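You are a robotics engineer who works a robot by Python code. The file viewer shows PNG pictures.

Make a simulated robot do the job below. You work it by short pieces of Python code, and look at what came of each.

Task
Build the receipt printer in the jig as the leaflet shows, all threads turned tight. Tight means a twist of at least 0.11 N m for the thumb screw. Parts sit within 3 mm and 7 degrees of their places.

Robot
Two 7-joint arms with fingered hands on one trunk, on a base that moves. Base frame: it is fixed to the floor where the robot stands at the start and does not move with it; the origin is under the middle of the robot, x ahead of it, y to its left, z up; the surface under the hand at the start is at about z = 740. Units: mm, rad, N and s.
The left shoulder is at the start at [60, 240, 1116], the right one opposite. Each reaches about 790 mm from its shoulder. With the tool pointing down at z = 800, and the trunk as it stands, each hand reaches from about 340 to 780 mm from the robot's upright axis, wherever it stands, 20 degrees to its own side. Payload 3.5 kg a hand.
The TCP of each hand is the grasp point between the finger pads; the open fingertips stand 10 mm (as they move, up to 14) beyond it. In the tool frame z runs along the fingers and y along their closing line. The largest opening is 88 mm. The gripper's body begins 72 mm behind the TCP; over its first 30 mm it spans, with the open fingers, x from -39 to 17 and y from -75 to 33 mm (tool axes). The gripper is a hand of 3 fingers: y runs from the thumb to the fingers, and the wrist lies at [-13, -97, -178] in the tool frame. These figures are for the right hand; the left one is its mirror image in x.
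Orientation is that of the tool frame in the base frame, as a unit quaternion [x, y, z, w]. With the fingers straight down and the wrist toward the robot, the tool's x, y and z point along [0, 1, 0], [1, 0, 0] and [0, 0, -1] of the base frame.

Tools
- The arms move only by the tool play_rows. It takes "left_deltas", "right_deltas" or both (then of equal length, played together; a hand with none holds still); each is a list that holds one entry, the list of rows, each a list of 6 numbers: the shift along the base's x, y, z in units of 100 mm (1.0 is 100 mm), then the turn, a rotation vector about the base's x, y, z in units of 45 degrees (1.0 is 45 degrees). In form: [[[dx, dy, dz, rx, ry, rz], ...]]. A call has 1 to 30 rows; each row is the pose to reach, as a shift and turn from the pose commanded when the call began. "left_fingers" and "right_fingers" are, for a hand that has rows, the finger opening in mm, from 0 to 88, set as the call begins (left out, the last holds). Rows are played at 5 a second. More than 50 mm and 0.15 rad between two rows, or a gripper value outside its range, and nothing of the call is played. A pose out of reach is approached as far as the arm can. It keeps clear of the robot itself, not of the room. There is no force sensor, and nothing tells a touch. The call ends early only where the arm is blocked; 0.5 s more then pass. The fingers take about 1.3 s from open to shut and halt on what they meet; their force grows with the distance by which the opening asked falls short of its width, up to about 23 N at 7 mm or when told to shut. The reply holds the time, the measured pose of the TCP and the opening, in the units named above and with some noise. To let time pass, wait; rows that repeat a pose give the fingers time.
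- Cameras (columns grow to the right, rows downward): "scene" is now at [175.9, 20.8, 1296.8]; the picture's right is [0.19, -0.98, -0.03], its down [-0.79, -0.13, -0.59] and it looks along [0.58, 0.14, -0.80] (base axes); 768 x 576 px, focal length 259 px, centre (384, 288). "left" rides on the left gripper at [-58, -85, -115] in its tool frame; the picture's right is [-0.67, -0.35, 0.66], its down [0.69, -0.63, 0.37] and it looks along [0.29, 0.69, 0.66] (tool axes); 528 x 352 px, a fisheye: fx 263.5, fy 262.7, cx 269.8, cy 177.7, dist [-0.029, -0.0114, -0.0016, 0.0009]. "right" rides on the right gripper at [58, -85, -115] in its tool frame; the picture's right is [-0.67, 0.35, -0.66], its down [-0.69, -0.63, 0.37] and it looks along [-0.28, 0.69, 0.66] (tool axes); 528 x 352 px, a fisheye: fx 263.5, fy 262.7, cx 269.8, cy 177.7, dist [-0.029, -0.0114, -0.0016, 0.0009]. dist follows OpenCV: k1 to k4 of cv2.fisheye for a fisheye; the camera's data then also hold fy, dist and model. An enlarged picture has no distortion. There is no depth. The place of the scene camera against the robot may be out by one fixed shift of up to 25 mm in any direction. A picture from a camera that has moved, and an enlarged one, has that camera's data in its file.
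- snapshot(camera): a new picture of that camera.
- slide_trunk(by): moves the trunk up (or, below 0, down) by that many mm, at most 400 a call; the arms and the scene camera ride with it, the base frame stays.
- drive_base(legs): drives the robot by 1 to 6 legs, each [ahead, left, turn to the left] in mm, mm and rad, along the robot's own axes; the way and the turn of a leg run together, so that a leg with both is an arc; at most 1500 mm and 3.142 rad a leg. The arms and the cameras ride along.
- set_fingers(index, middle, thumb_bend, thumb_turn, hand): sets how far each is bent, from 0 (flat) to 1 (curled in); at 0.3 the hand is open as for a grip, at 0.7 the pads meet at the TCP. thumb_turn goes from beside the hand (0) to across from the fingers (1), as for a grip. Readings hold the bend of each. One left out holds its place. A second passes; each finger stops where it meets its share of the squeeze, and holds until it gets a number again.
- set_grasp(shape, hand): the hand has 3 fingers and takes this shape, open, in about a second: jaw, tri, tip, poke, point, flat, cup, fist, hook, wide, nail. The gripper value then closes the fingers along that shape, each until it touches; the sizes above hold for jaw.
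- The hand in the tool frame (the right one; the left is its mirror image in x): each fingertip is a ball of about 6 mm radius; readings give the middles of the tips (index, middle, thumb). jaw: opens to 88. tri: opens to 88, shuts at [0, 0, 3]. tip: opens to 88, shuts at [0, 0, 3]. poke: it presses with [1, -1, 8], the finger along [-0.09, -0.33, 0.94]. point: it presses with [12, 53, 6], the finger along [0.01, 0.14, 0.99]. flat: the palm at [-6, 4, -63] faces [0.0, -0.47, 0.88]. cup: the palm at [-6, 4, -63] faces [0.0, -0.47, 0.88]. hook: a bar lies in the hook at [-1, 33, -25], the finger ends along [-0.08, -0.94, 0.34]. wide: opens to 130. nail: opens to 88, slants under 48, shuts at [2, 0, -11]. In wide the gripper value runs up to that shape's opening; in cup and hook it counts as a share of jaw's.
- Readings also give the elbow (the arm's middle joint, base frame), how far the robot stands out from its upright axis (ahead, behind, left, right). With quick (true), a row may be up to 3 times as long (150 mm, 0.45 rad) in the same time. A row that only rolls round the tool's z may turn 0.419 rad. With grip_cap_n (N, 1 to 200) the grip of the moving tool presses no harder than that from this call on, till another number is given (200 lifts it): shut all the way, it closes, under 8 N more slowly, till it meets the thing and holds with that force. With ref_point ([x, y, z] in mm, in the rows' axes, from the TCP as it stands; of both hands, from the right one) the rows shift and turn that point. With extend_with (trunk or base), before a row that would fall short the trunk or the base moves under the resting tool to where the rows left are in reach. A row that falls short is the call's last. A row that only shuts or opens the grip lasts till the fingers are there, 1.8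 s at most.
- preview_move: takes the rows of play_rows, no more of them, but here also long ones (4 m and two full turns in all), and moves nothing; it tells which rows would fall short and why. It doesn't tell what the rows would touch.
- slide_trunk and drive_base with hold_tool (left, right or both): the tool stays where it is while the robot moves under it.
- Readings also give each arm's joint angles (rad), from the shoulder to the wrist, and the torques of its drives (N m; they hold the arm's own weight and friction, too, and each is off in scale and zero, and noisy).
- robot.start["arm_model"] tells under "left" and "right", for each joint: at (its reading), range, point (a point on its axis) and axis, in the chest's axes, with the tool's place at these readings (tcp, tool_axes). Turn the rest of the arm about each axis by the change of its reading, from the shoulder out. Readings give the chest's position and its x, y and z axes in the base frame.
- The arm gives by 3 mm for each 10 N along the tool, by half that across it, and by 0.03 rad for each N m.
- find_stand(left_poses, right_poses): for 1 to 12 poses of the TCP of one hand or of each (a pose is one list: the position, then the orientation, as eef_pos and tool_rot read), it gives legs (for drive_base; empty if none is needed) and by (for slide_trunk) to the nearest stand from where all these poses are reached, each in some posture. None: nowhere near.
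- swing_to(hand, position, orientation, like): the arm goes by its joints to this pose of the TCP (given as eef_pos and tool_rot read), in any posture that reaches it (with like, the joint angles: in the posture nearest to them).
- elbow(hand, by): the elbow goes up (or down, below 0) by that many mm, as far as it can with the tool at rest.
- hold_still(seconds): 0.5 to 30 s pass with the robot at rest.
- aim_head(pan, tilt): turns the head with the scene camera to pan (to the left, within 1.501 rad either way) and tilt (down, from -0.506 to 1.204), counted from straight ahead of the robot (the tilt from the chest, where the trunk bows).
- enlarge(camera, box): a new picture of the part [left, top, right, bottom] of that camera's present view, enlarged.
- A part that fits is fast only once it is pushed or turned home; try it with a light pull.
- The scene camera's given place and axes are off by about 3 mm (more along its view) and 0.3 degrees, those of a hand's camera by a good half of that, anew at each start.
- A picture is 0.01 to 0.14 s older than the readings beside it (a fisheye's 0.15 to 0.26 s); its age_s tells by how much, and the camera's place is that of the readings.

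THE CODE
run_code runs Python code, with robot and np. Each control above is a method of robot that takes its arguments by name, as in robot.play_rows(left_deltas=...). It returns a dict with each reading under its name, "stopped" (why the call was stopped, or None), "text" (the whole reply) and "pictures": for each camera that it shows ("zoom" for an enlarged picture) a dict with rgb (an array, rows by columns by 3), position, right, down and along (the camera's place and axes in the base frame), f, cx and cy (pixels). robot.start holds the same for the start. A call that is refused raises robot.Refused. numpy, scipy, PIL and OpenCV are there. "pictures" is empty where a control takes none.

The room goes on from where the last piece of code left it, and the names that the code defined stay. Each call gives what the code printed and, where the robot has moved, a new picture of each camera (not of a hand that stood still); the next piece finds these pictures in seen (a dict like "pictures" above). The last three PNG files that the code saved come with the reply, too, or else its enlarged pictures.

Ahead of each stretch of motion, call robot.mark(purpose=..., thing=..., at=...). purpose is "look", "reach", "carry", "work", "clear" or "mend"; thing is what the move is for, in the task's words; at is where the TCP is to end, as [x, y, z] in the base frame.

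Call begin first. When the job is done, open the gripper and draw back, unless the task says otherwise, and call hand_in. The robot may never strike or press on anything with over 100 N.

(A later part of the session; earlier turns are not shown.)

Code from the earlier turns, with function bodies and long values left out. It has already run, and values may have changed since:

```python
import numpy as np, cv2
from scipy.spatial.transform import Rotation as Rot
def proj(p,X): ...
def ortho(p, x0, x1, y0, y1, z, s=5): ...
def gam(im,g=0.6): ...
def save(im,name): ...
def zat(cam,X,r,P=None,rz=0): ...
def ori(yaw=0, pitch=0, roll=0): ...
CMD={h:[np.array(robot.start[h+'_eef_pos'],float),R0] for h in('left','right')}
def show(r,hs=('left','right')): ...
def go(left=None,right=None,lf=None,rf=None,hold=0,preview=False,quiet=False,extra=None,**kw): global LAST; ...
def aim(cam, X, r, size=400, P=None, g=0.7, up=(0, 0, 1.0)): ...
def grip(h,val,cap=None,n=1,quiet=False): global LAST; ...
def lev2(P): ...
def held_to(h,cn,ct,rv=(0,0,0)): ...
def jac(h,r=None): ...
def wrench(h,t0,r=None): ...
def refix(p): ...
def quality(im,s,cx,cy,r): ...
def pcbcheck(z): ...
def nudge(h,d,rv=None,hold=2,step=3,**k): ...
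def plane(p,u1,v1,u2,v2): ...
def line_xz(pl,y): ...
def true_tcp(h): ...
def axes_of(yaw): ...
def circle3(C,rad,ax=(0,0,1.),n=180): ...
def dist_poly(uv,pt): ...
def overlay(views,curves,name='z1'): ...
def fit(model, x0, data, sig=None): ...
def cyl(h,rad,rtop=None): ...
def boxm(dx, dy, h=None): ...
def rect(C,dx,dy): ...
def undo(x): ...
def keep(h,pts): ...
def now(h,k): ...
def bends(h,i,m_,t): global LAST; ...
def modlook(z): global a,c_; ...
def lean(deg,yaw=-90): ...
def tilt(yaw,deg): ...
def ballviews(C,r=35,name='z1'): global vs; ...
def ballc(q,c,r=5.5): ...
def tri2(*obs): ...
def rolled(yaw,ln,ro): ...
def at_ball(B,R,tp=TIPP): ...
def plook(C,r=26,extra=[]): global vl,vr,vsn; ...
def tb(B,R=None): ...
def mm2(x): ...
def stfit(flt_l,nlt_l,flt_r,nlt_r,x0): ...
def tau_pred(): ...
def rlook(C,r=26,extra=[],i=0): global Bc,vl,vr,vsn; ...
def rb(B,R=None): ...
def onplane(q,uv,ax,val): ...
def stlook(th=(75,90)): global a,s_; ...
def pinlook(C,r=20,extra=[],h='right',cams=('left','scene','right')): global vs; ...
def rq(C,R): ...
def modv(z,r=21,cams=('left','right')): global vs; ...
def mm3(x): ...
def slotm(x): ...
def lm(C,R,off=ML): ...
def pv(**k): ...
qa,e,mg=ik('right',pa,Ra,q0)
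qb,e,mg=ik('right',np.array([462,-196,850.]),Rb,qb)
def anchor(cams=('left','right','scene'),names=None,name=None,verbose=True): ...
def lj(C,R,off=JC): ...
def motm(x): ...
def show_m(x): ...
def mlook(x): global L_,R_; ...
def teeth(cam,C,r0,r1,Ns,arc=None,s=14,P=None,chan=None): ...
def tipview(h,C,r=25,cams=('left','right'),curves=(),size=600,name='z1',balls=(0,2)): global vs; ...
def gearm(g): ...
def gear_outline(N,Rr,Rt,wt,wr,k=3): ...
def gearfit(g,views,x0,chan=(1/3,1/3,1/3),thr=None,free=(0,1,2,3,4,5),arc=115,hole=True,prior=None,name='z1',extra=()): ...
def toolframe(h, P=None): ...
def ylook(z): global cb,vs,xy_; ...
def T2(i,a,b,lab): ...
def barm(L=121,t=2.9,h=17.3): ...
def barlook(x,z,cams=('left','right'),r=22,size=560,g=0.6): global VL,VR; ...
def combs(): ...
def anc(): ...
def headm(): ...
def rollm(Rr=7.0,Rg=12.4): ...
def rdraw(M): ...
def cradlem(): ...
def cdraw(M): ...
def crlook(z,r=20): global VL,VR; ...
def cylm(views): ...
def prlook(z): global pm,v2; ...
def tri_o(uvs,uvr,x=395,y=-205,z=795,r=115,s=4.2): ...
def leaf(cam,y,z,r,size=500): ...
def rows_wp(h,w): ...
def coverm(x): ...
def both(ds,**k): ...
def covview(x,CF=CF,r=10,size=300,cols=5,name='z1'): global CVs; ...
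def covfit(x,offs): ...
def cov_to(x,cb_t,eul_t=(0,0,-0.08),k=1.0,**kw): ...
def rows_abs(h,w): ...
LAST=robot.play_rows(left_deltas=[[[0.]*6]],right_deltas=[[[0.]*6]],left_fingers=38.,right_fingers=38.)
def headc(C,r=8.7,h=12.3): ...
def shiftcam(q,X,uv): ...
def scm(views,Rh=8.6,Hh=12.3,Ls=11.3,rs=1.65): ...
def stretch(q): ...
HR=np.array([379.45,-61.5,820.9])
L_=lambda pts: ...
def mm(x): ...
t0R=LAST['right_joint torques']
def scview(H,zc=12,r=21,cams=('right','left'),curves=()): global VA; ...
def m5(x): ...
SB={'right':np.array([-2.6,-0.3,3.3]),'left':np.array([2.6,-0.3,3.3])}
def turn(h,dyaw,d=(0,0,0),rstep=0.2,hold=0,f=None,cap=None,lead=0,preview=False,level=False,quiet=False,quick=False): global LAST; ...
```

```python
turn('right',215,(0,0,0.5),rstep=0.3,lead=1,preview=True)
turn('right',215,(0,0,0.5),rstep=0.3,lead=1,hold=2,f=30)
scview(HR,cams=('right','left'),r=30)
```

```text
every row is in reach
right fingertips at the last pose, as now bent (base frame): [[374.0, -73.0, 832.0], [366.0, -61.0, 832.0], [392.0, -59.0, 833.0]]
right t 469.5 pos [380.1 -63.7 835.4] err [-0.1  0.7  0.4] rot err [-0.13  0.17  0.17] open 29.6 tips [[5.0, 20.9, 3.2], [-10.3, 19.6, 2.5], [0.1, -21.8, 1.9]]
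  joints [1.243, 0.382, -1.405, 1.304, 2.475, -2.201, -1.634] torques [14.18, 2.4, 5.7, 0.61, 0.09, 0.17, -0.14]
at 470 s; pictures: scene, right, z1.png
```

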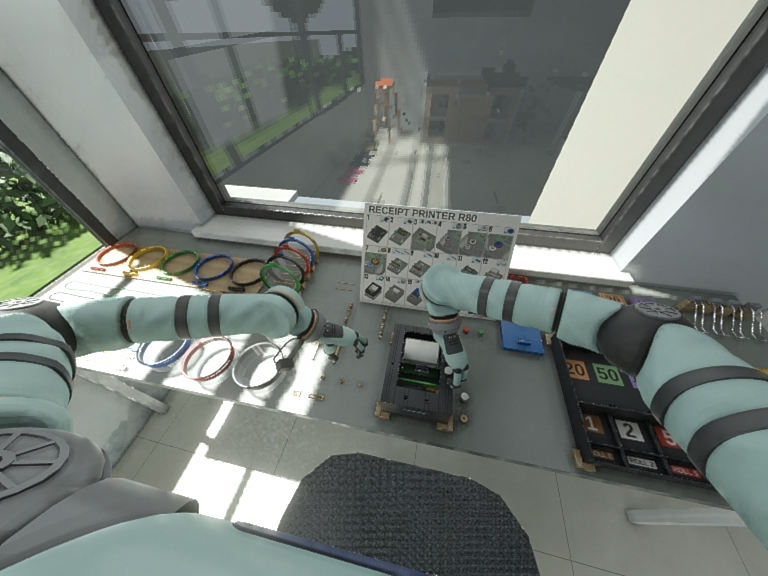

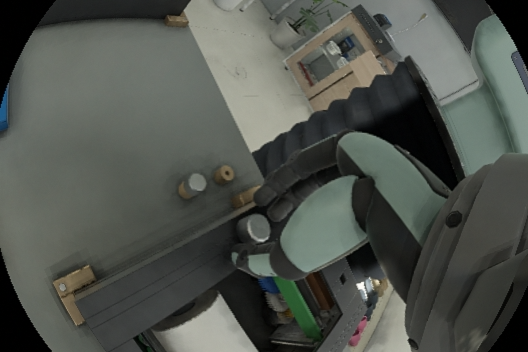

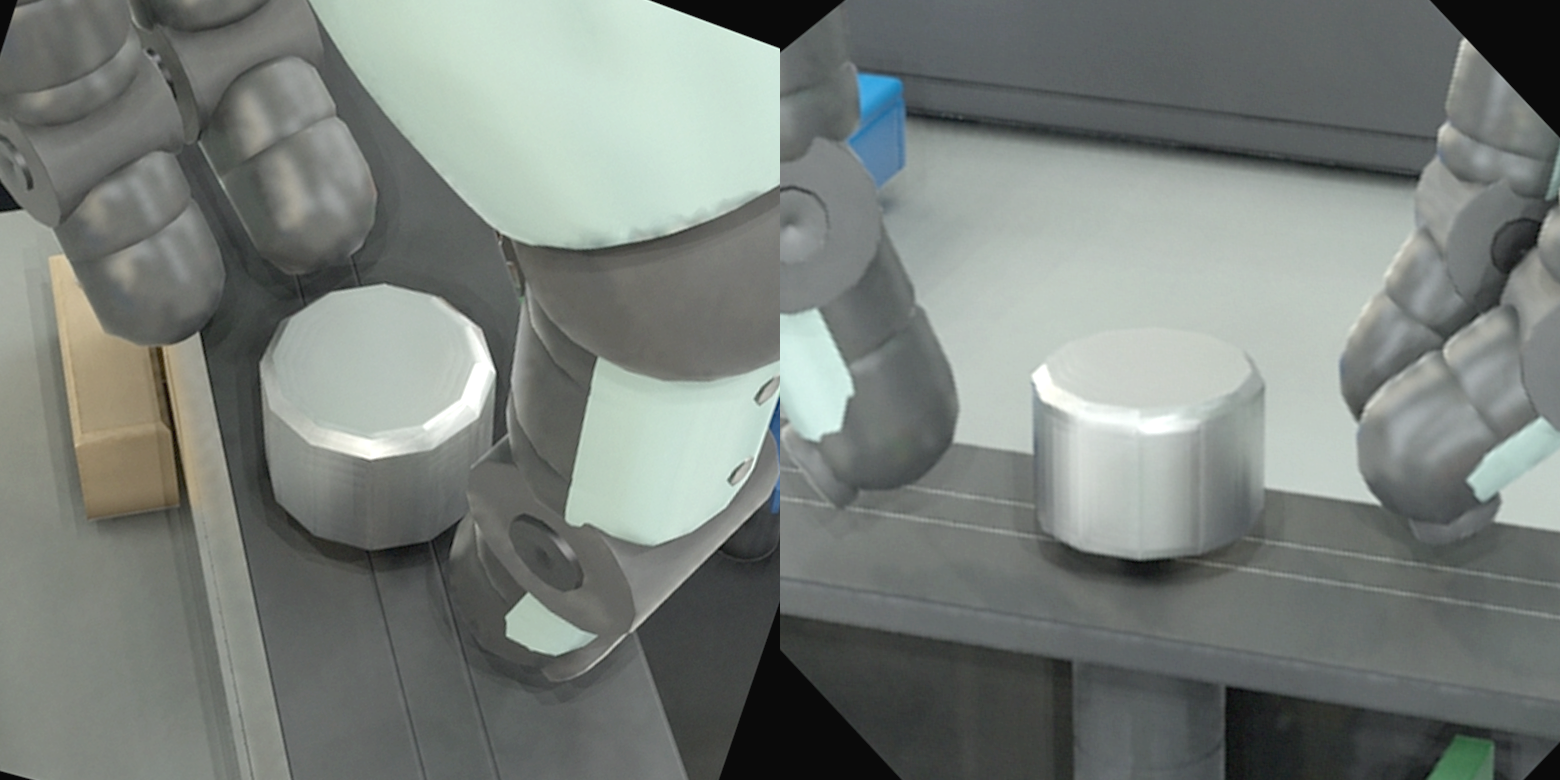

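```python
def headz(cam,H,zguess=835.3,save_=None):
    # heights of the head's upper and lower outline relative to the cover's seams, from the watching camera
    q=aim(cam,H+[0,0,8],30,900,g=1.0); g=q['rgb'].astype(float).mean(2)
    from scipy.ndimage import gaussian_filter, map_coordinates
    gs=gaussian_filter(g,1.2); off=[]
    for dx in(-21,21):
        for dy in(-2.5,2.5):
            P_=proj(q,np.array([H+[dx+t,dy,0] for t in np.linspace(-4,4,30)])); ds=np.arange(-22,22.1,0.5)
            pr=np.array([map_coordinates(gs,[P_[:,1]+d,P_[:,0]],order=1).mean() for d in ds]); off.append((ds,pr))
    ds=off[0][0]; tot=sum(p-gaussian_filter(p,8) for _,p in off); d0=ds[np.argmax(np.abs(tot))]
    v=q['position']-H; v[2]=0; v/=np.linalg.norm(v); w=np.cross([0,0,1.],v); out=[]
    zs=np.arange(818,842,0.05)
    for sgn,rad,dz,lo,hi in((1,8.6,12.1,832,839),(-1,7.55,0,832,839)):
        th=np.radians(np.linspace(-15,15,21)); ring=sgn*rad*(np.cos(th)[:,None]*v+np.sin(th)[:,None]*w)
        zz=np.arange(lo,hi,0.05); pr=[]
        for z in zz:
            P_=proj(q,np.r_[H[:2],z-dz]+ring); pr.append(map_coordinates(gs,[P_[:,1]+d0,P_[:,0]],order=1).mean())
        gr=np.abs(np.gradient(np.array(pr))); out.append(zz[np.argmax(gr)])
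    print('seam offset px %.1f  head top from lower edge %.2f  from upper edge %.2f'%(d0,out[0],out[1])); return q
q0=headz('left',HR)
def cycle(h,ang=235,cap=10,dz=-0.5,up=0.2):
    turn(h,-ang,(0,0,dz),rstep=0.24,lead=1,f=0,cap=cap,quiet=True); e=LAST
    print('  end of stroke: open',e[h+'_opening'],'tips',e[h+'_fingertips'],'err',(np.array(e[h+'_eef_pos'])-CMD[h][0]).round(1),'tq',e[h+'_joint torques'])
    turn(h,ang,(0,0,up),rstep=0.3,lead=1,hold=1,f=30,quiet=True)
turn('right',-235,(0,0,-0.5),rstep=0.24,lead=1,preview=True)
cycle('right'); show(LAST,['right'])
q1=headz('left',HR)
save(np.hstack([gam(q['rgb'],.7)[100:800,50:850] for q in(q0,q1)]),'z1')
```

```text
seam offset px 13.0  head top from lower edge 835.75  from upper edge 835.75
every row is in reach
right fingertips at the last pose, as now bent (base frame): [[402.0, -66.0, 831.0], [393.0, -79.0, 832.0], [362.0, -49.0, 833.0]]
  end of stroke: open 10.3 tips [[6.9, 9.0, 3.1], [-9.1, 11.5, 3.9], [0.7, -12.1, 2.0]] err [ 1.  -0.4 -0. ] tq [6.93, -2.46, 1.84, 4.3, -0.33, 0.47, -0.18]
right t 479.9 pos [381.  -65.3 834.9] err [ 0.8 -0.9  0.2] rot err [ 0.16 -0.02  0.  ] open 29.3 tips [[4.8, 21.4, 2.9], [-8.3, 21.0, 4.1], [-0.1, -21.8, 3.3]]
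seam offset px 15.0  head top from lower edge 835.45  from upper edge 835.50
at 480 s; pictures: scene, z1.png
```

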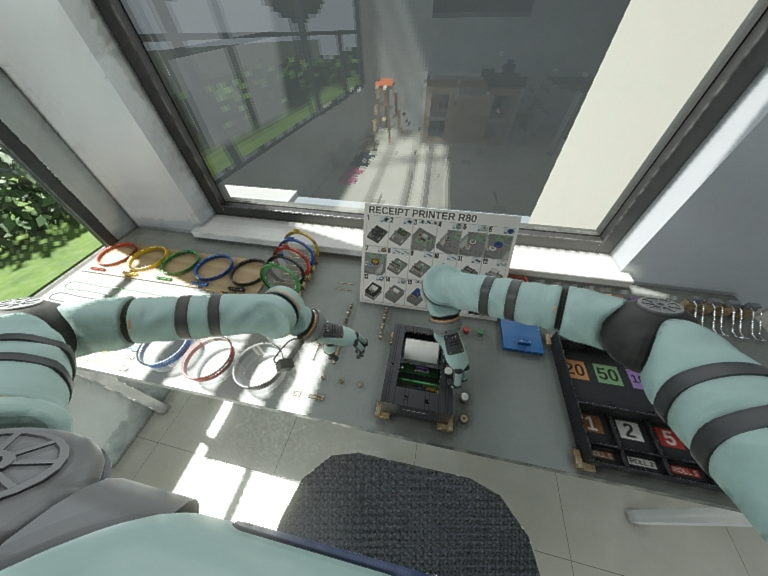

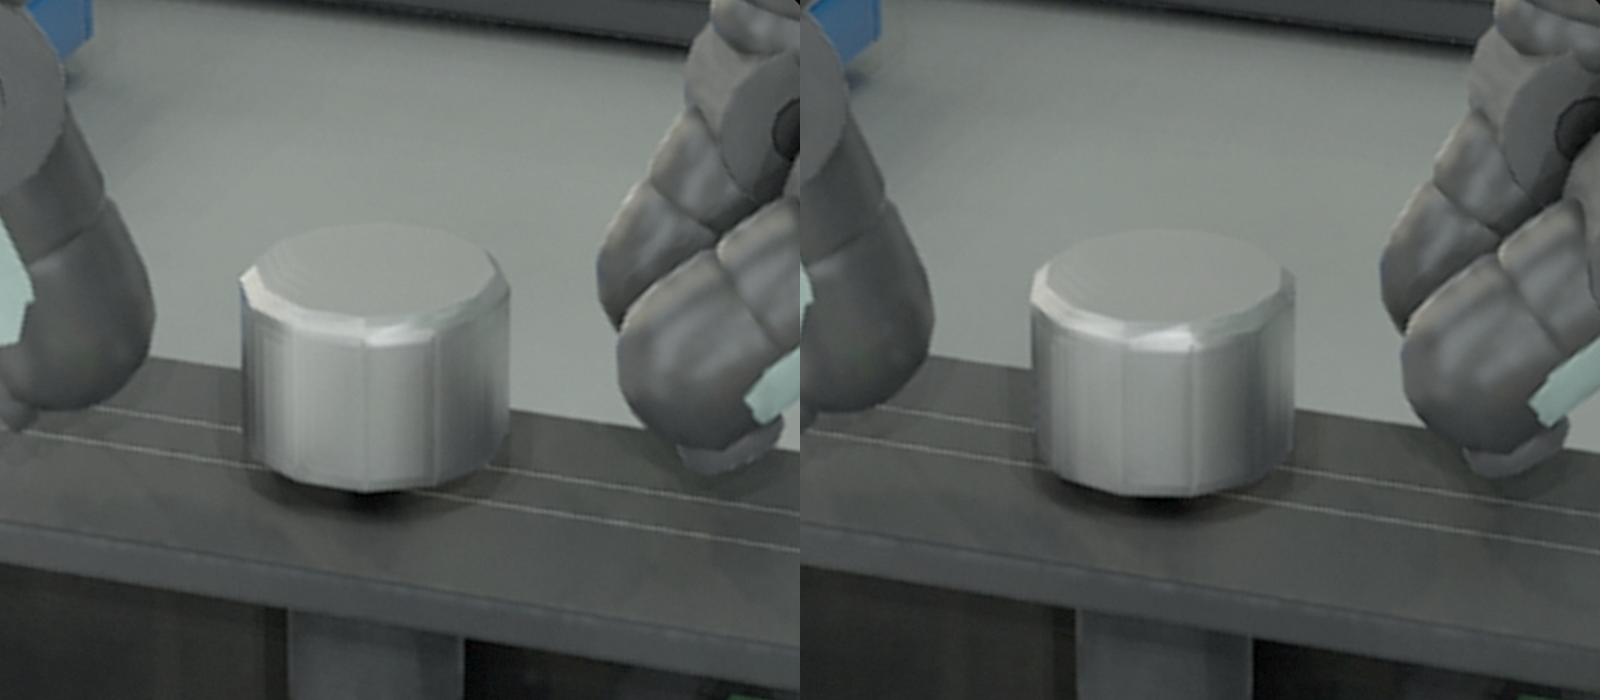

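```python
def cycle(h,ang=235,cap=10,dz=-0.5,up=0.35):
    turn(h,-ang,(0,0,dz),rstep=0.28,lead=1,f=0,cap=cap,quiet=True); e=LAST
    print('  end of stroke: open',e[h+'_opening'],'tips',e[h+'_fingertips'],'err',(np.array(e[h+'_eef_pos'])-CMD[h][0]).round(1),'tq',e[h+'_joint torques'])
    turn(h,ang,(0,0,up),rstep=0.33,lead=1,hold=1,f=30,quiet=True)
qs=[]
for i in range(3):
    cycle('right'); qs.append(headz('left',HR))
show(LAST,['right'])
save(np.hstack([gam(q['rgb'],.7)[250:700,180:700] for q in qs]),'z1')
```

```text
end of stroke: open 8.2 tips [[4.6, 8.3, 3.2], [-9.2, 9.1, 4.1], [0.6, -14.5, 1.9]] err [ 0.2 -0.6  1.3] tq [5.11, -2.33, 1.73, 3.93, -0.25, -0.27, -0.35]
seam offset px 12.5  head top from lower edge 835.10  from upper edge 834.90
  end of stroke: open 8.5 tips [[4.7, 10.4, 3.7], [-8.6, 11.2, 2.8], [0.2, -12.9, 2.9]] err [ 0.3 -1.   0.2] tq [6.66, -1.46, 2.84, 3.61, -0.63, -0.49, -0.14]
seam offset px 12.0  head top from lower edge 834.60  from upper edge 834.55
  end of stroke: open 9.3 tips [[5.4, 7.5, 2.9], [-8.7, 11.5, 3.1], [1.1, -12.5, 1.7]] err [1.1 0.4 1.4] tq [6.42, -0.17, 2.46, 3.47, -0.1, -0.43, -0.32]
seam offset px 10.0  head top from lower edge 834.80  from upper edge 834.10
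right t 507.6 pos [379.4 -63.7 834.5] err [-0.8  0.7  0.2] rot err [-0.03  0.11  0.01] open 28.3 tips [[5.6, 20.5, 4.3], [-9.0, 21.5, 4.7], [-0.8, -21.5, 3.0]]
at 508 s; pictures: scene, z1.png
```

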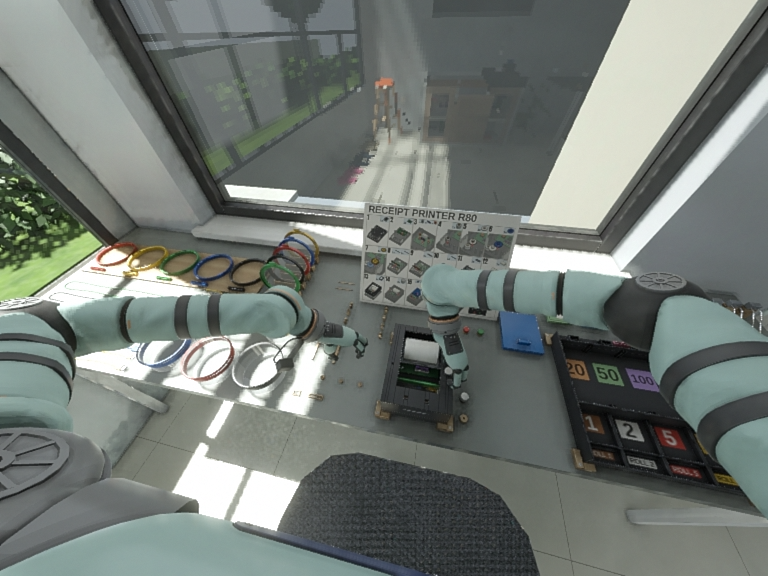

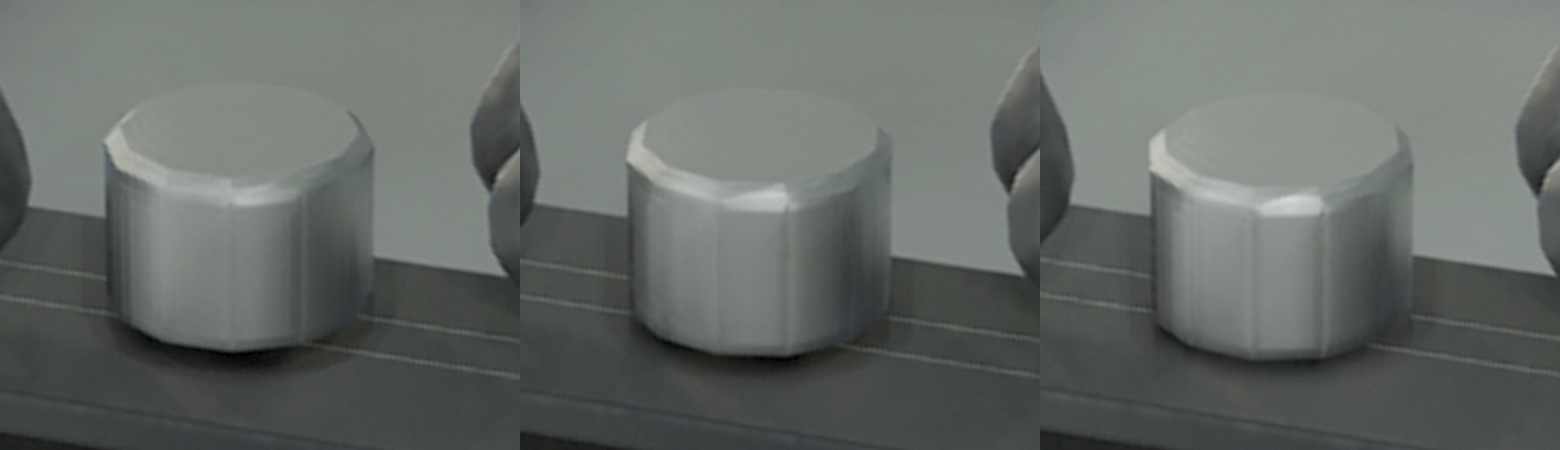

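```python
print(LAST['right_joint angles'])
qs=[qs[-1]]
for i in range(2):
    cycle('right'); qs.append(headz('left',HR)); print(LAST['right_joint angles'])
show(LAST,['right'])
save(np.hstack([gam(q['rgb'],.7)[250:700,180:700] for q in qs]),'z1')
```

```text
[1.391, 0.391, -1.632, 1.307, 2.532, -1.955, -1.806]
  end of stroke: open 10.6 tips [[5.3, 8.3, 2.6], [-9.2, 9.7, 2.3], [0.0, -13.0, 2.0]] err [1.9 0.5 0.5] tq [8.48, -1.56, 3.84, 2.87, -0.36, -0.07, -0.21]
seam offset px 10.0  head top from lower edge 834.45  from upper edge 833.70
[1.395, 0.396, -1.637, 1.311, 2.529, -1.941, -1.817]
  end of stroke: open 11.6 tips [[4.8, 5.3, 2.5], [-9.0, 12.1, 4.3], [-0.2, -12.0, 1.4]] err [1.  2.4 0.4] tq [5.66, 1.0, 3.39, 2.12, -0.1, -0.62, -0.38]
seam offset px 7.0  head top from lower edge 834.20  from upper edge 833.40
[1.393, 0.394, -1.634, 1.304, 2.534, -1.951, -1.817]
right t 525.7 pos [381.  -64.4 835. ] err [ 0.8 -0.   1. ] rot err [0.09 0.3  0.01] open 29.3 tips [[5.0, 21.3, 4.5], [-9.7, 20.8, 2.7], [-0.4, -21.9, 3.4]]
at 526 s; pictures: scene, z1.png
```

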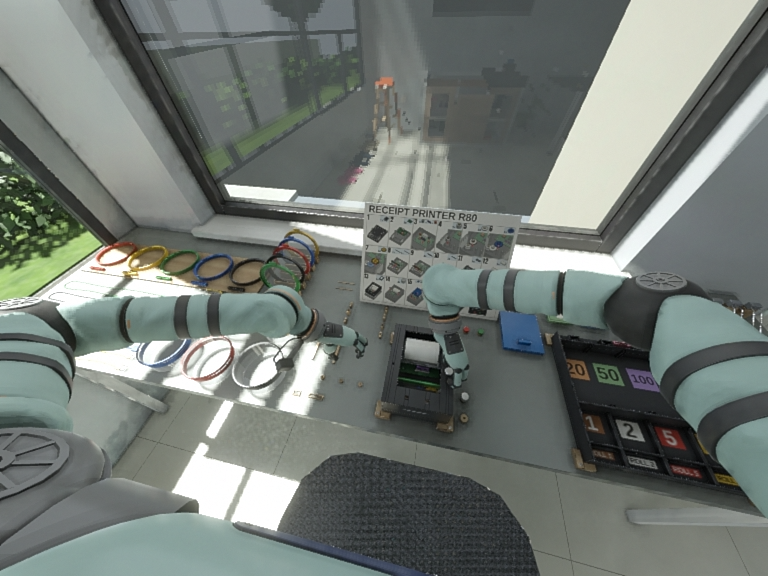

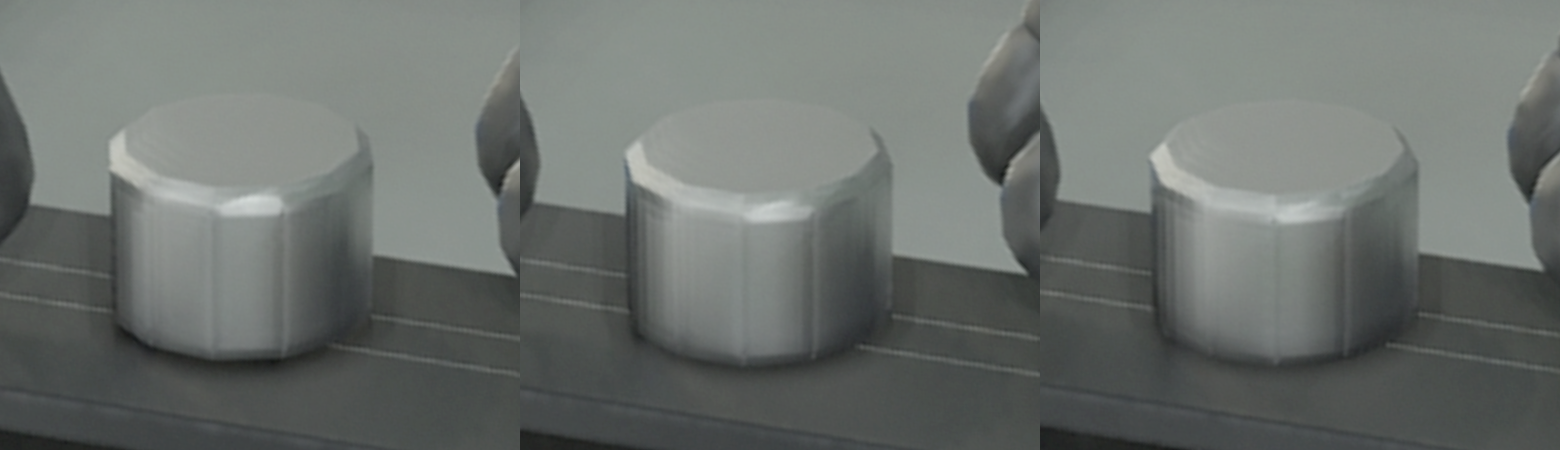

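```python
def look2(H,other,own):
    return np.vstack([stretch(aim(other,H+[0,0,8],19,390))['rgb'],stretch(aim(own,H+[0,0,10],19,390,up=(0,0,1.)))['rgb']])
def topv(cam,H,z=833.2,r=13):
    p=zat(cam,[H[0],H[1],z],r*1.3); im=ortho(p,H[0]-r,H[0]+r,H[1]-r,H[1]+r,z,15.0); return stretch(dict(rgb=gam(im,.8)))['rgb']
ims=[np.vstack([stretch(aim('left',HR+[0,0,8],19,390))['rgb'],topv('right',HR)])]
for i in range(3):
    turn('right',-20 ,(0,0,0),rstep=0.12,lead=1 if i==0 else 0,hold=1,**(dict(f=0,cap=16) if i==0 else {}))
    ims.append(np.vstack([stretch(aim('left',HR+[0,0,8],19,390))['rgb'],topv('right',HR)]))
save(np.hstack(ims),'z1')
```

```text
right t 527.8 pos [379.6 -66.5 833.6] err [ 0.3 -2.  -0.4] rot err [-0.18 -0.08 -0.06] open 9.0 tips [[3.7, 8.1, 3.6], [-9.3, 12.3, 2.4], [-3.0, -12.2, 1.9]]
  joints [1.372, 0.471, -1.625, 1.33, 2.55, -1.765, -1.67] torques [15.59, 0.6, 7.49, 0.51, 0.96, 1.31, -0.27]
right t 529.3 pos [376.  -67.1 832.6] err [-2.4 -2.8 -1.4] rot err [-0.13  0.24 -0.11] open 7.7 tips [[3.9, 5.7, 3.1], [-9.0, 10.0, 3.1], [8.1, -1.4, -1.7]]
  joints [1.323, 0.567, -1.585, 1.405, 2.512, -1.557, -1.503] torques [17.41, 2.15, 9.29, -1.04, 0.12, 1.49, -0.44]
right t 530.5 pos [372.2 -67.5 833.4] err [-5.4 -3.7 -0.6] rot err [-0.05  0.18  0.28] open 5.6 tips [[1.8, 5.0, 2.6], [-10.2, 9.7, 3.0], [6.3, -0.7, -0.9]]
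  joints [1.29, 0.668, -1.58, 1.515, 2.433, -1.295, -1.337] torques [17.35, 4.0, 9.67, -2.0, -0.3, 1.71, -0.56]
at 531 s; pictures: scene, right, z1.png
```

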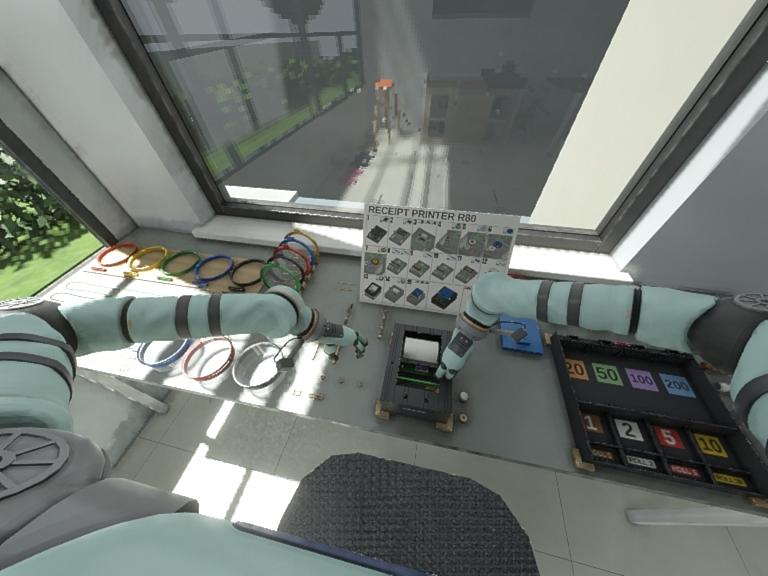

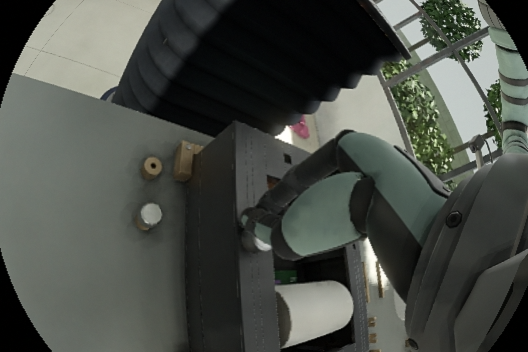

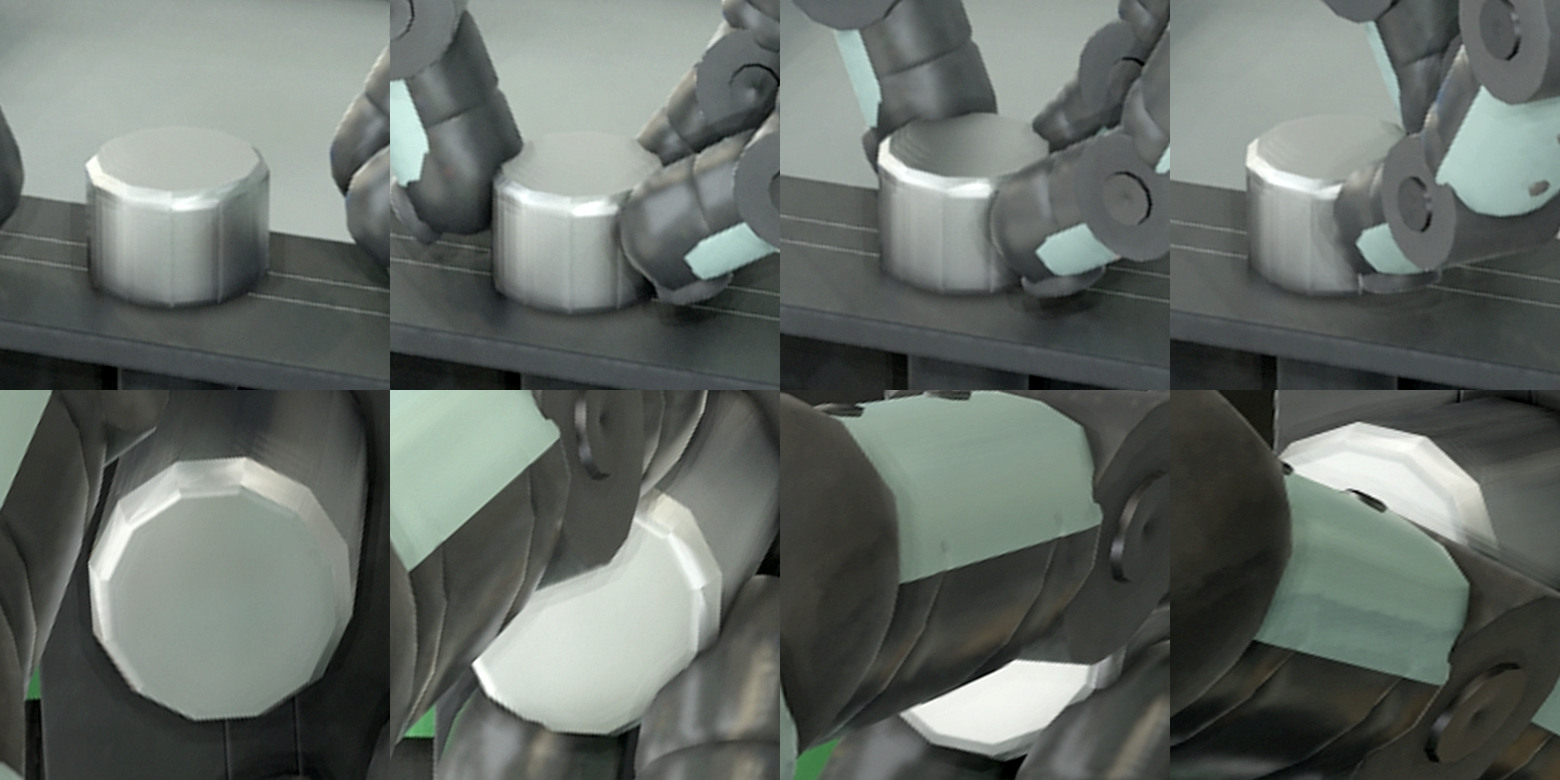

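```python
def tq(h,n=6):
    a=np.array([robot.snapshot(camera='scene')[h+'_joint torques'] for i in range(n)]); return a.mean(0),a.std(0)
ta,sa=tq('right'); print(ta.round(2),sa.round(3)); La=LAST
qa=aim('left',HR+[0,0,8],19,520)
grip('right',32,n=3)
tb,sb=tq('right'); print(tb.round(2),sb.round(3))
print(wrench('right',tb,La))
qb=aim('left',HR+[0,0,8],19,520)
save(np.hstack([stretch(qa)['rgb'],stretch(qb)['rgb'],cv2.resize(topv('right',HR),(520,520))]),'z1')
headz('left',HR)
J=jac('right',LAST); print(J.round(3))
```

```text
Traceback (most recent call last):
  File "code329", line 3, in <module>
    ta,sa=tq('right'); print(ta.round(2),sa.round(3)); La=LAST
          ~~^^^^^^^^^
  File "code329", line 2, in tq
    a=np.array([robot.snapshot(camera='scene')[h+'_joint torques'] for i in range(n)]); return a.mean(0),a.std(0)
                ~~~~~~~~~~~~~~~~~~~~~~~~~~~~~~^^^^^^^^^^^^^^^^^^^^
KeyError: 'right_joint torques'
at 531 s; pictures: none, as the robot has not moved
```

```python
La=LAST
qa=aim('left',HR+[0,0,8],19,520)
grip('right',32,n=3)
tb=LAST['right_joint torques']; print(La['right_joint torques'],tb)
print(wrench('right',tb,La))
qb=aim('left',HR+[0,0,8],19,520)
save(np.hstack([stretch(qa)['rgb'],stretch(qb)['rgb'],cv2.resize(topv('right',HR),(520,520))]),'z1')
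headz('left',HR)
J=jac('right',LAST); print(J.round(3)); print(La['right_bend'],LAST['right_bend'])
```

```text
right t 531.9 pos [376.6 -63.  835.6] err [-1.   0.8  1.6] rot err [0.   0.08 0.18] open 31.3 tips [[5.1, 21.8, 4.2], [-9.2, 21.5, 3.8], [0.0, -22.9, 2.6]]
[17.35, 4.0, 9.67, -2.0, -0.3, 1.71, -0.56] [13.83, 2.87, 6.02, 0.01, 0.23, 0.17, -0.2]
(array([-6.44, -2.5 , -2.23, -0.7 ,  0.73,  0.53]), array([-9.6, -6.2, -0.8]))
seam offset px 0.5  head top from lower edge 832.00  from upper edge 838.65
[[ 0.318  0.26   0.194 -0.33  -0.13   0.049 -0.025]
 [ 0.109 -0.418  0.266  0.147  0.099  0.153 -0.019]
 [ 0.328  0.031  0.285  0.082  0.086  0.018  0.007]
 [ 0.024 -0.348  0.883  0.35   0.362  0.439 -0.477]
 [-0.956 -0.284 -0.418  0.29   0.835 -0.036  0.354]
 [ 0.294 -0.893 -0.212  0.891 -0.414 -0.898 -0.805]]
[0.7, 0.67, 0.73, 0.99] [0.55, 0.55, 0.55, 1.0]
at 532 s; pictures: scene, right, z1.png
```

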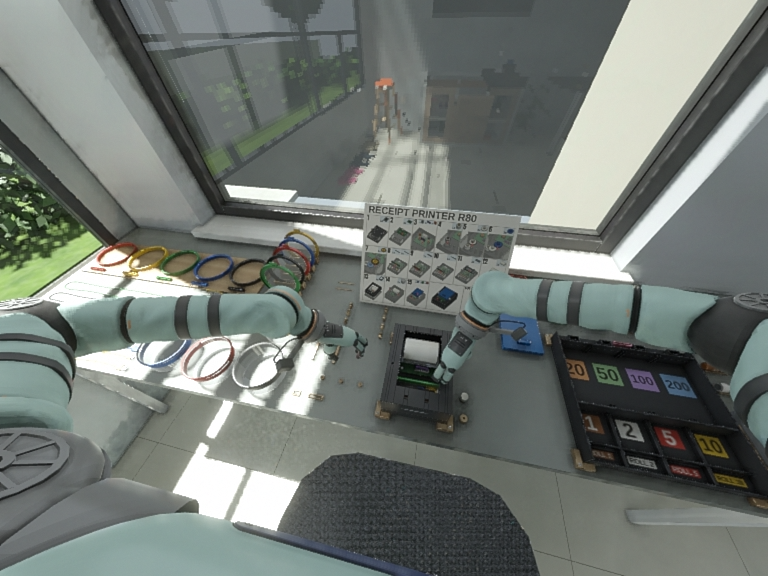

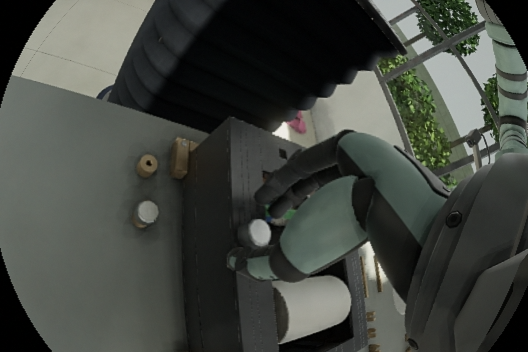

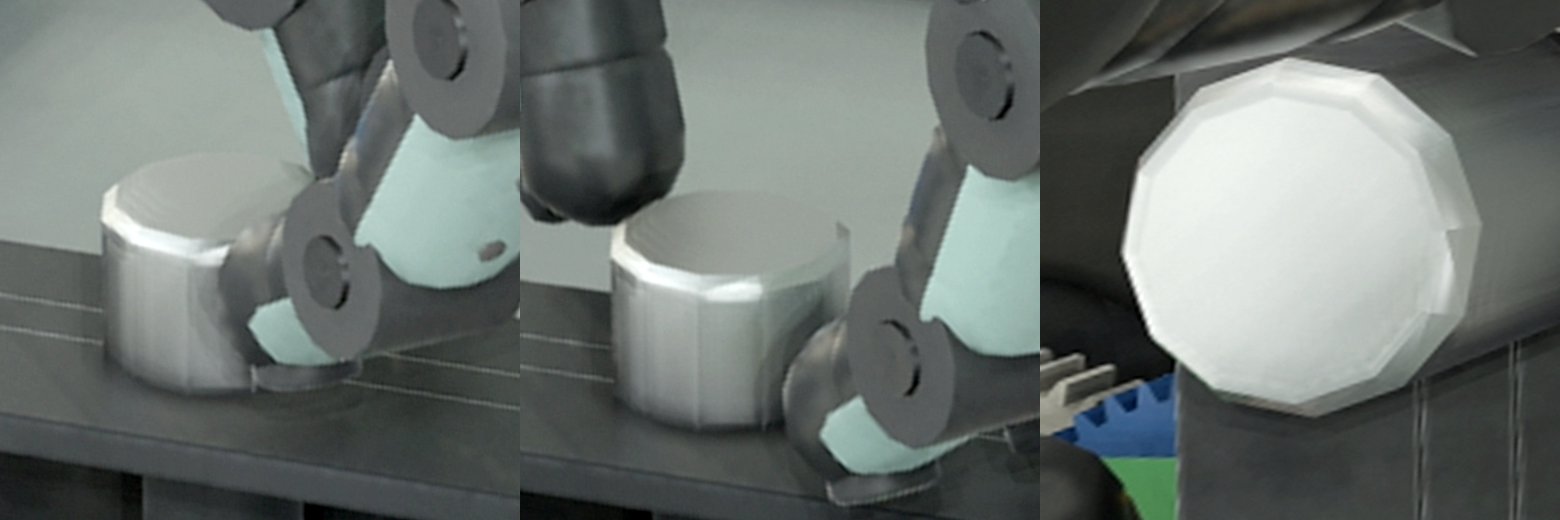

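```python
pS=np.array([309,48,836.]); RS=ori(-50)
p0,R0_=CMD['right']; ax=p0+R0_.apply(SB['right']); print('axis (command space)',ax.round(2))
Rz=Rot.from_euler('z',-43,degrees=True); pr=ax+Rz.apply(p0-ax)+[0,0,0.2]; 
w=dict(left=[(np.array([325,80,856.]),ori(-55)),(pS,RS)],right=[(pr,Rz*R0_)])
if pv(**w,step=30):
    robot.mark(purpose='reach',thing='cover',at=[309,48,828])
    go(**w,step=30,rstep=0.14,blend=12,hold=2,lf=16,rf=30)
    t0L=LAST['left_joint torques']; t0R=LAST['right_joint torques']
    anchor(names=['nailBR','nailFL','nailFR','nailBL','screwA'])
    xc6=np.array([391.5,1.5,820.9,0,0,-0.08]); M=coverm(xc6); cv=[(c,(255,0,0)) for c in M['curves']]
    tipview('left',[309,48,826],35,('left','right'),cv,600,'z1',(0,1,2))
    tipview('right',HR+[0,0,8],30,('left','right'),cv+headc(HR+[0,0,12.3]),600,'z2',(0,1,2))
    overlay([aim('scene',[391,0,800],135,800,g=0.6)],cv,'z3')
```

```text
axis (command space) [379.39 -61.84 830.71]
every row is in reach
left t 534.0 pos [307.5  46.8 837.1] err [-1.5 -1.2  1.1] rot err [-0.08  0.22  0.13] open 15.9 tips [[-4.8, 14.2, 2.7], [10.2, 13.9, 3.2], [0.3, -14.5, 3.4]]
right t 534.0 pos [376.3 -63.  834.8] err [-0.4 -0.9  0.6] rot err [0.26 0.38 0.18] open 29.4 tips [[4.5, 20.8, 4.3], [-8.8, 21.2, 3.5], [0.3, -21.6, 2.0]]
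left anchors ['nailFL', 'nailFR'] corr [ 0.75 -0.28  1.1 ] [-0.2 -0.  -0.6] res [0.05 0.04]
right anchors ['nailBR', 'nailFR', 'screwA'] corr [ 0.5  -0.88 -0.26] [0.3 0.3 0.3] res [0.01 0.03 0.04]
scene anchors ['nailFL', 'nailFR', 'screwA'] corr [-0.06  0.07  0.  ] [-0.1 -0.   0.3] res [0.02 0.03 0.03]
true tcp [307.6  46.1 836. ] tips [[313.1, 32.1, 833.3], [324.4, 42.0, 832.7], [298.5, 57.3, 832.6]]
true tcp [375.8 -62.5 835.6] tips [[367.1, -43.1, 831.2], [380.0, -39.9, 832.2], [380.1, -83.7, 833.7]]
at 534 s; pictures: scene, right, left, z1.png, z2.png, z3.png
```

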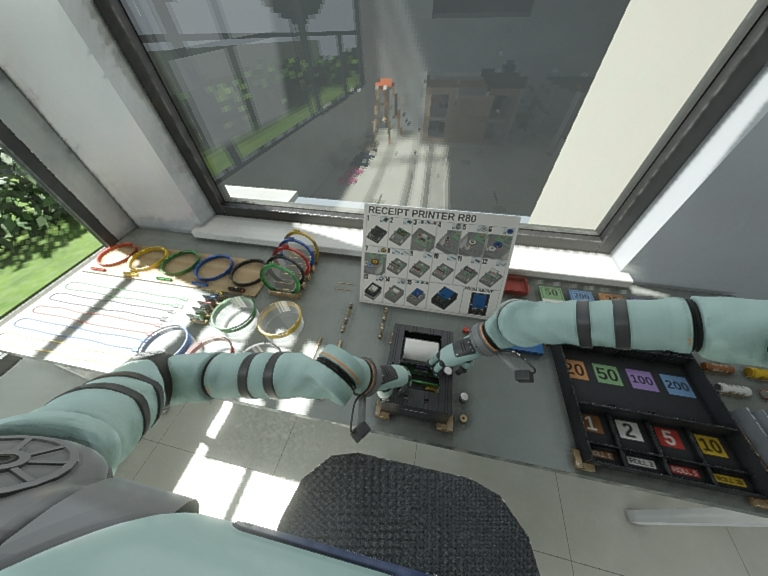

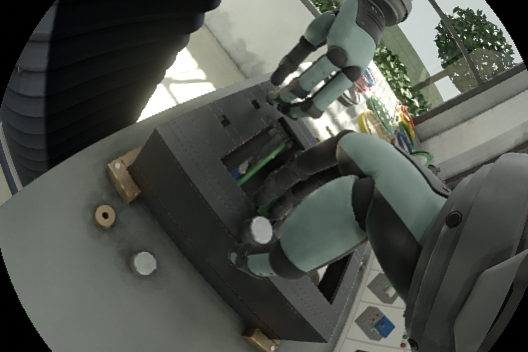

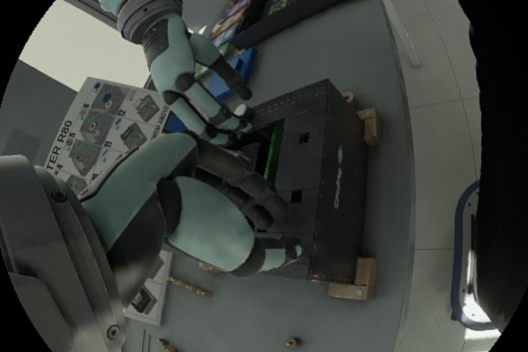

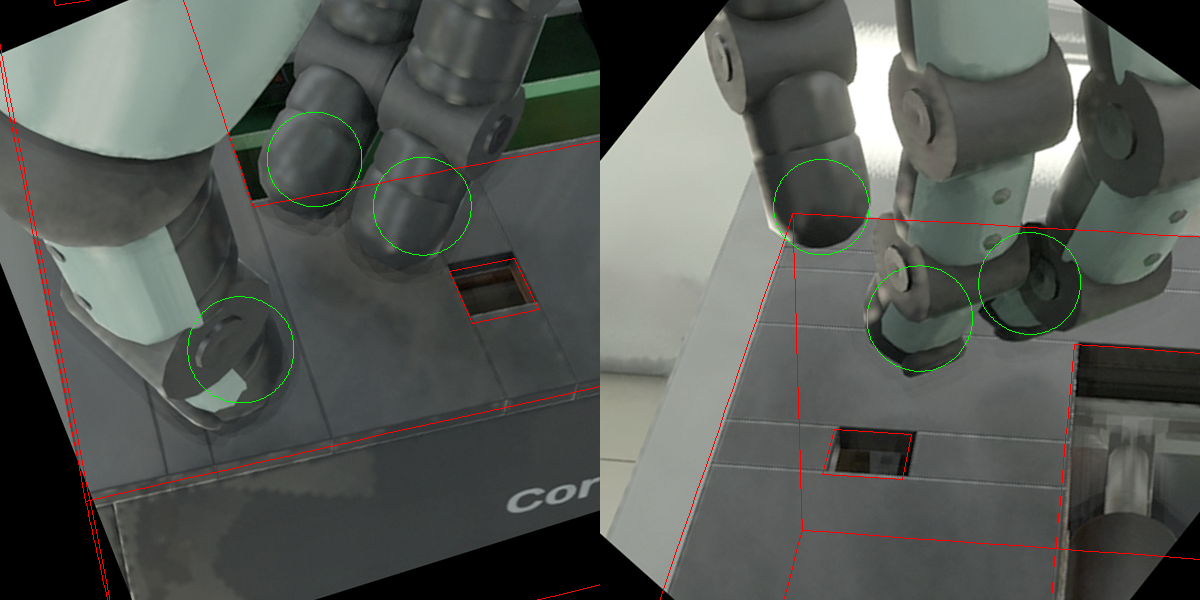

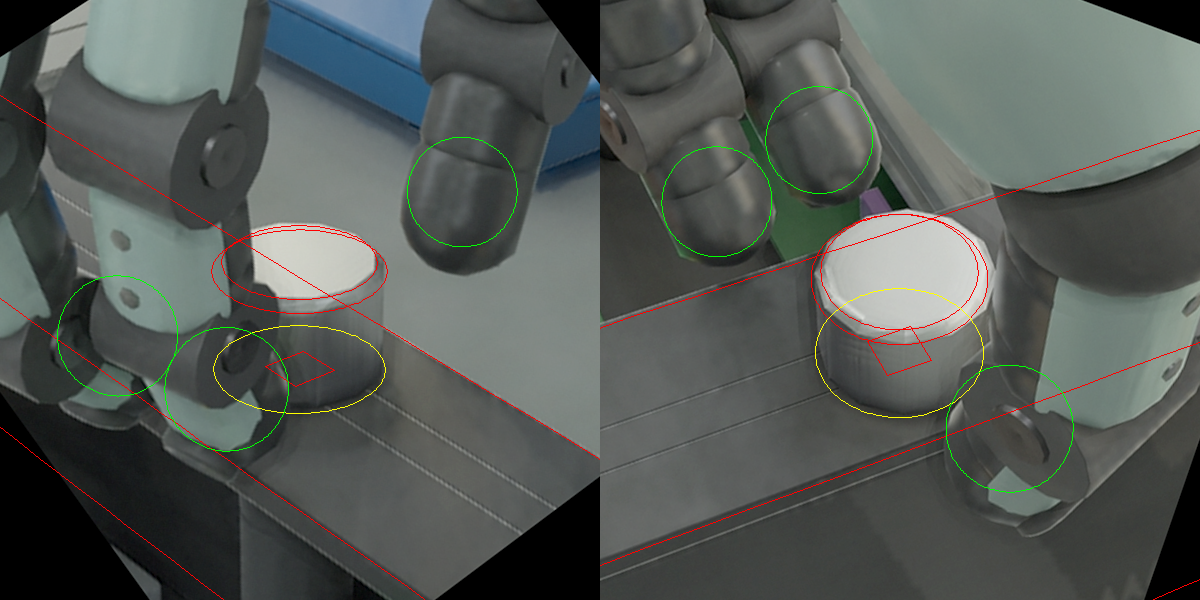

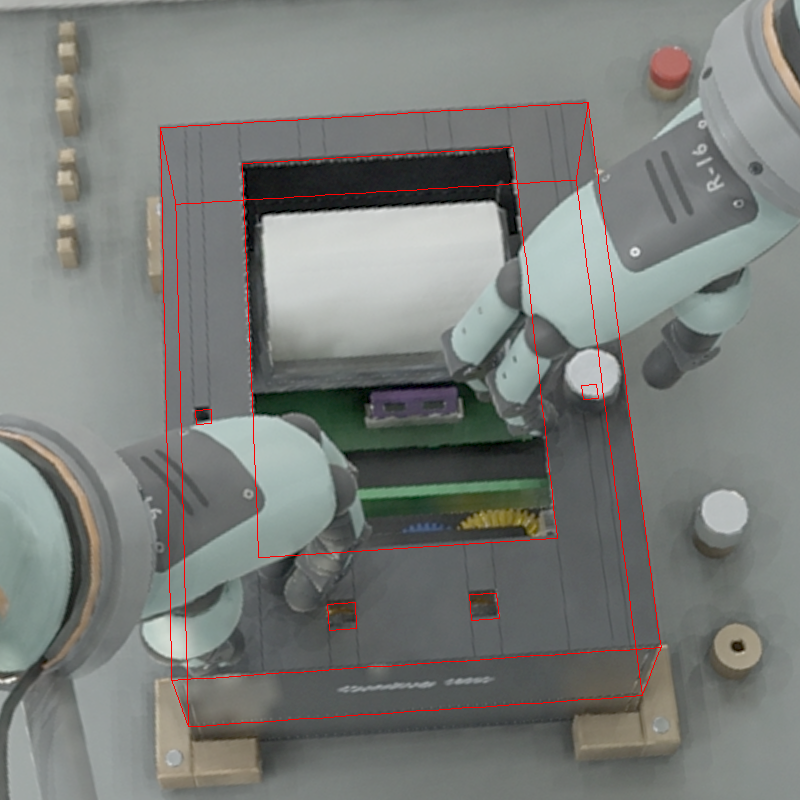

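```python
robot.mark(purpose='work',thing='thumb screw',at=[378,-62,834])
go(left=[(CMD['left'][0]+[0,0,-9],None)],right=[(CMD['right'][0]+[1.2,0.3,-0.5],None)],n=3,ease=False,hold=1)
print('left load',wrench('left',t0L)[1]); t0R=LAST['right_joint torques']
imsT=[topv('right',HR)]
grip('right',0,cap=20,n=2)
print('right load',wrench('right',t0R)[1]); imsT.append(topv('right',HR))
VA=[stretch(aim(c,HR+[0,0,8],19,390)) for c in('left','scene')]
save(np.hstack(imsT+[q['rgb'] for q in VA]),'z1')
```

```text
left t 535.7 pos [308.3  47.9 831.7] err [-0.7 -0.1  4.7] rot err [-0.01  0.36  0.13] open 16.8 tips [[-6.1, 14.5, 2.4], [10.2, 13.9, 3.2], [0.0, -15.2, 2.6]]
right t 535.7 pos [376.8 -61.9 833.2] err [-1.1 -0.1 -0.5] rot err [0.17 0.14 0.18] open 29.4 tips [[4.5, 20.8, 4.3], [-8.8, 21.2, 3.5], [0.3, -21.6, 2.0]]
left load [-0.3  0.4 12.5]
right t 537.4 pos [377.1 -61.1 834.9] err [-0.8  0.7  1.2] rot err [0.28 0.26 0.18] open 7.2 tips [[3.1, 8.2, 4.2], [-8.9, 9.0, 3.2], [0.1, -12.8, 1.8]]
right load [-4.4 -0.7  1.4]
at 537 s; pictures: scene, right, left, z1.png
```

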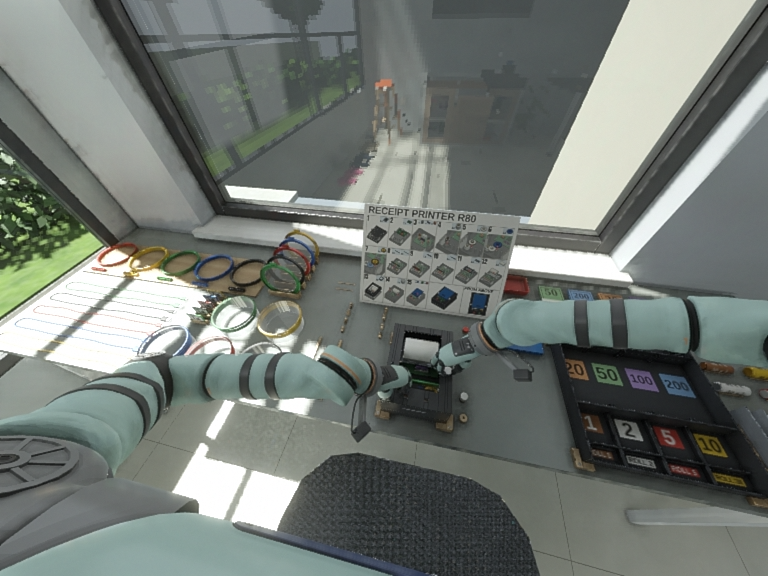

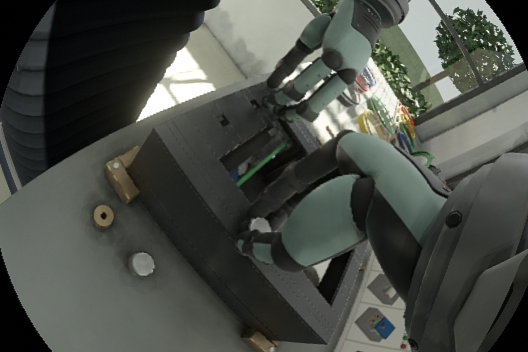

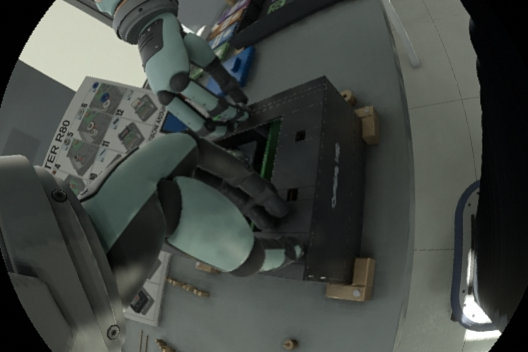

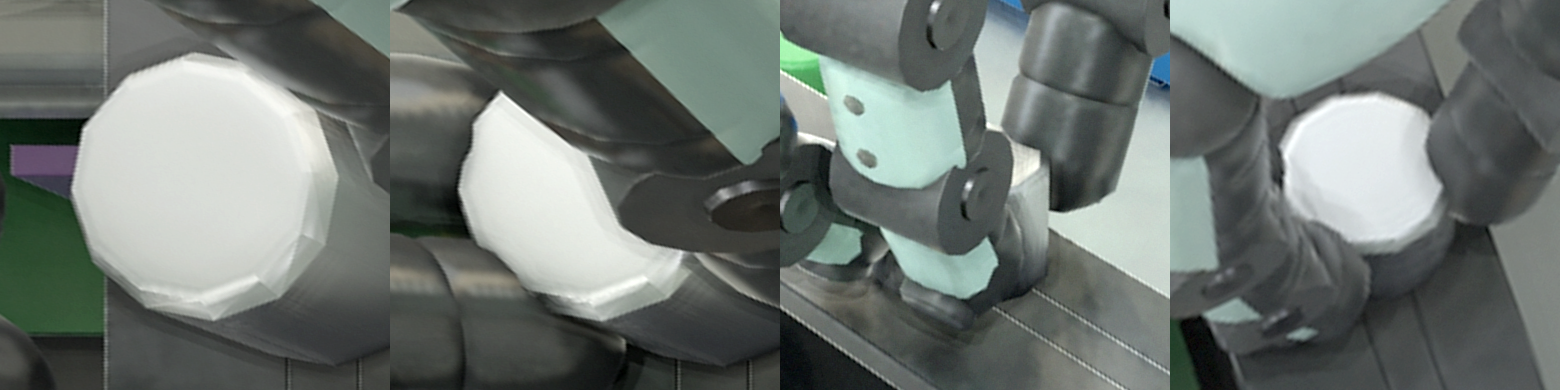

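```python
def twist_report(h,t0):
    w,F=wrench(h,t0); R=CMD[h][1]; Ft=R.inv().apply(F); print('  F base',F,'F tool',Ft.round(1),'w',w,'tips',LAST[h+'_fingertips'],'err tool',R.inv().apply(np.array(LAST[h+'_eef_pos'])-CMD[h][0]).round(1))
turn('right',-14,(3.5,0,-0.5),rstep=0.09,hold=1,quiet=True); twist_report('right',t0R)
imsT.append(topv('right',HR))
VA=[stretch(aim(c,HR+[0,0,8],19,390)) for c in('left','scene')]
save(np.hstack(imsT[-2:]+[q['rgb'] for q in VA]),'z1')
```

```text
F base [-16.4   0.4   3.9] F tool [16.3 -0.2 -4.2] w [-14.27   1.64   3.8   -0.13   0.7    0.66] tips [[2.8, 7.0, 3.8], [-9.4, 9.3, 4.4], [-1.2, -13.7, 2.3]] err tool [ 5.   0.4 -0.5]
at 539 s; pictures: scene, right, z1.png
```

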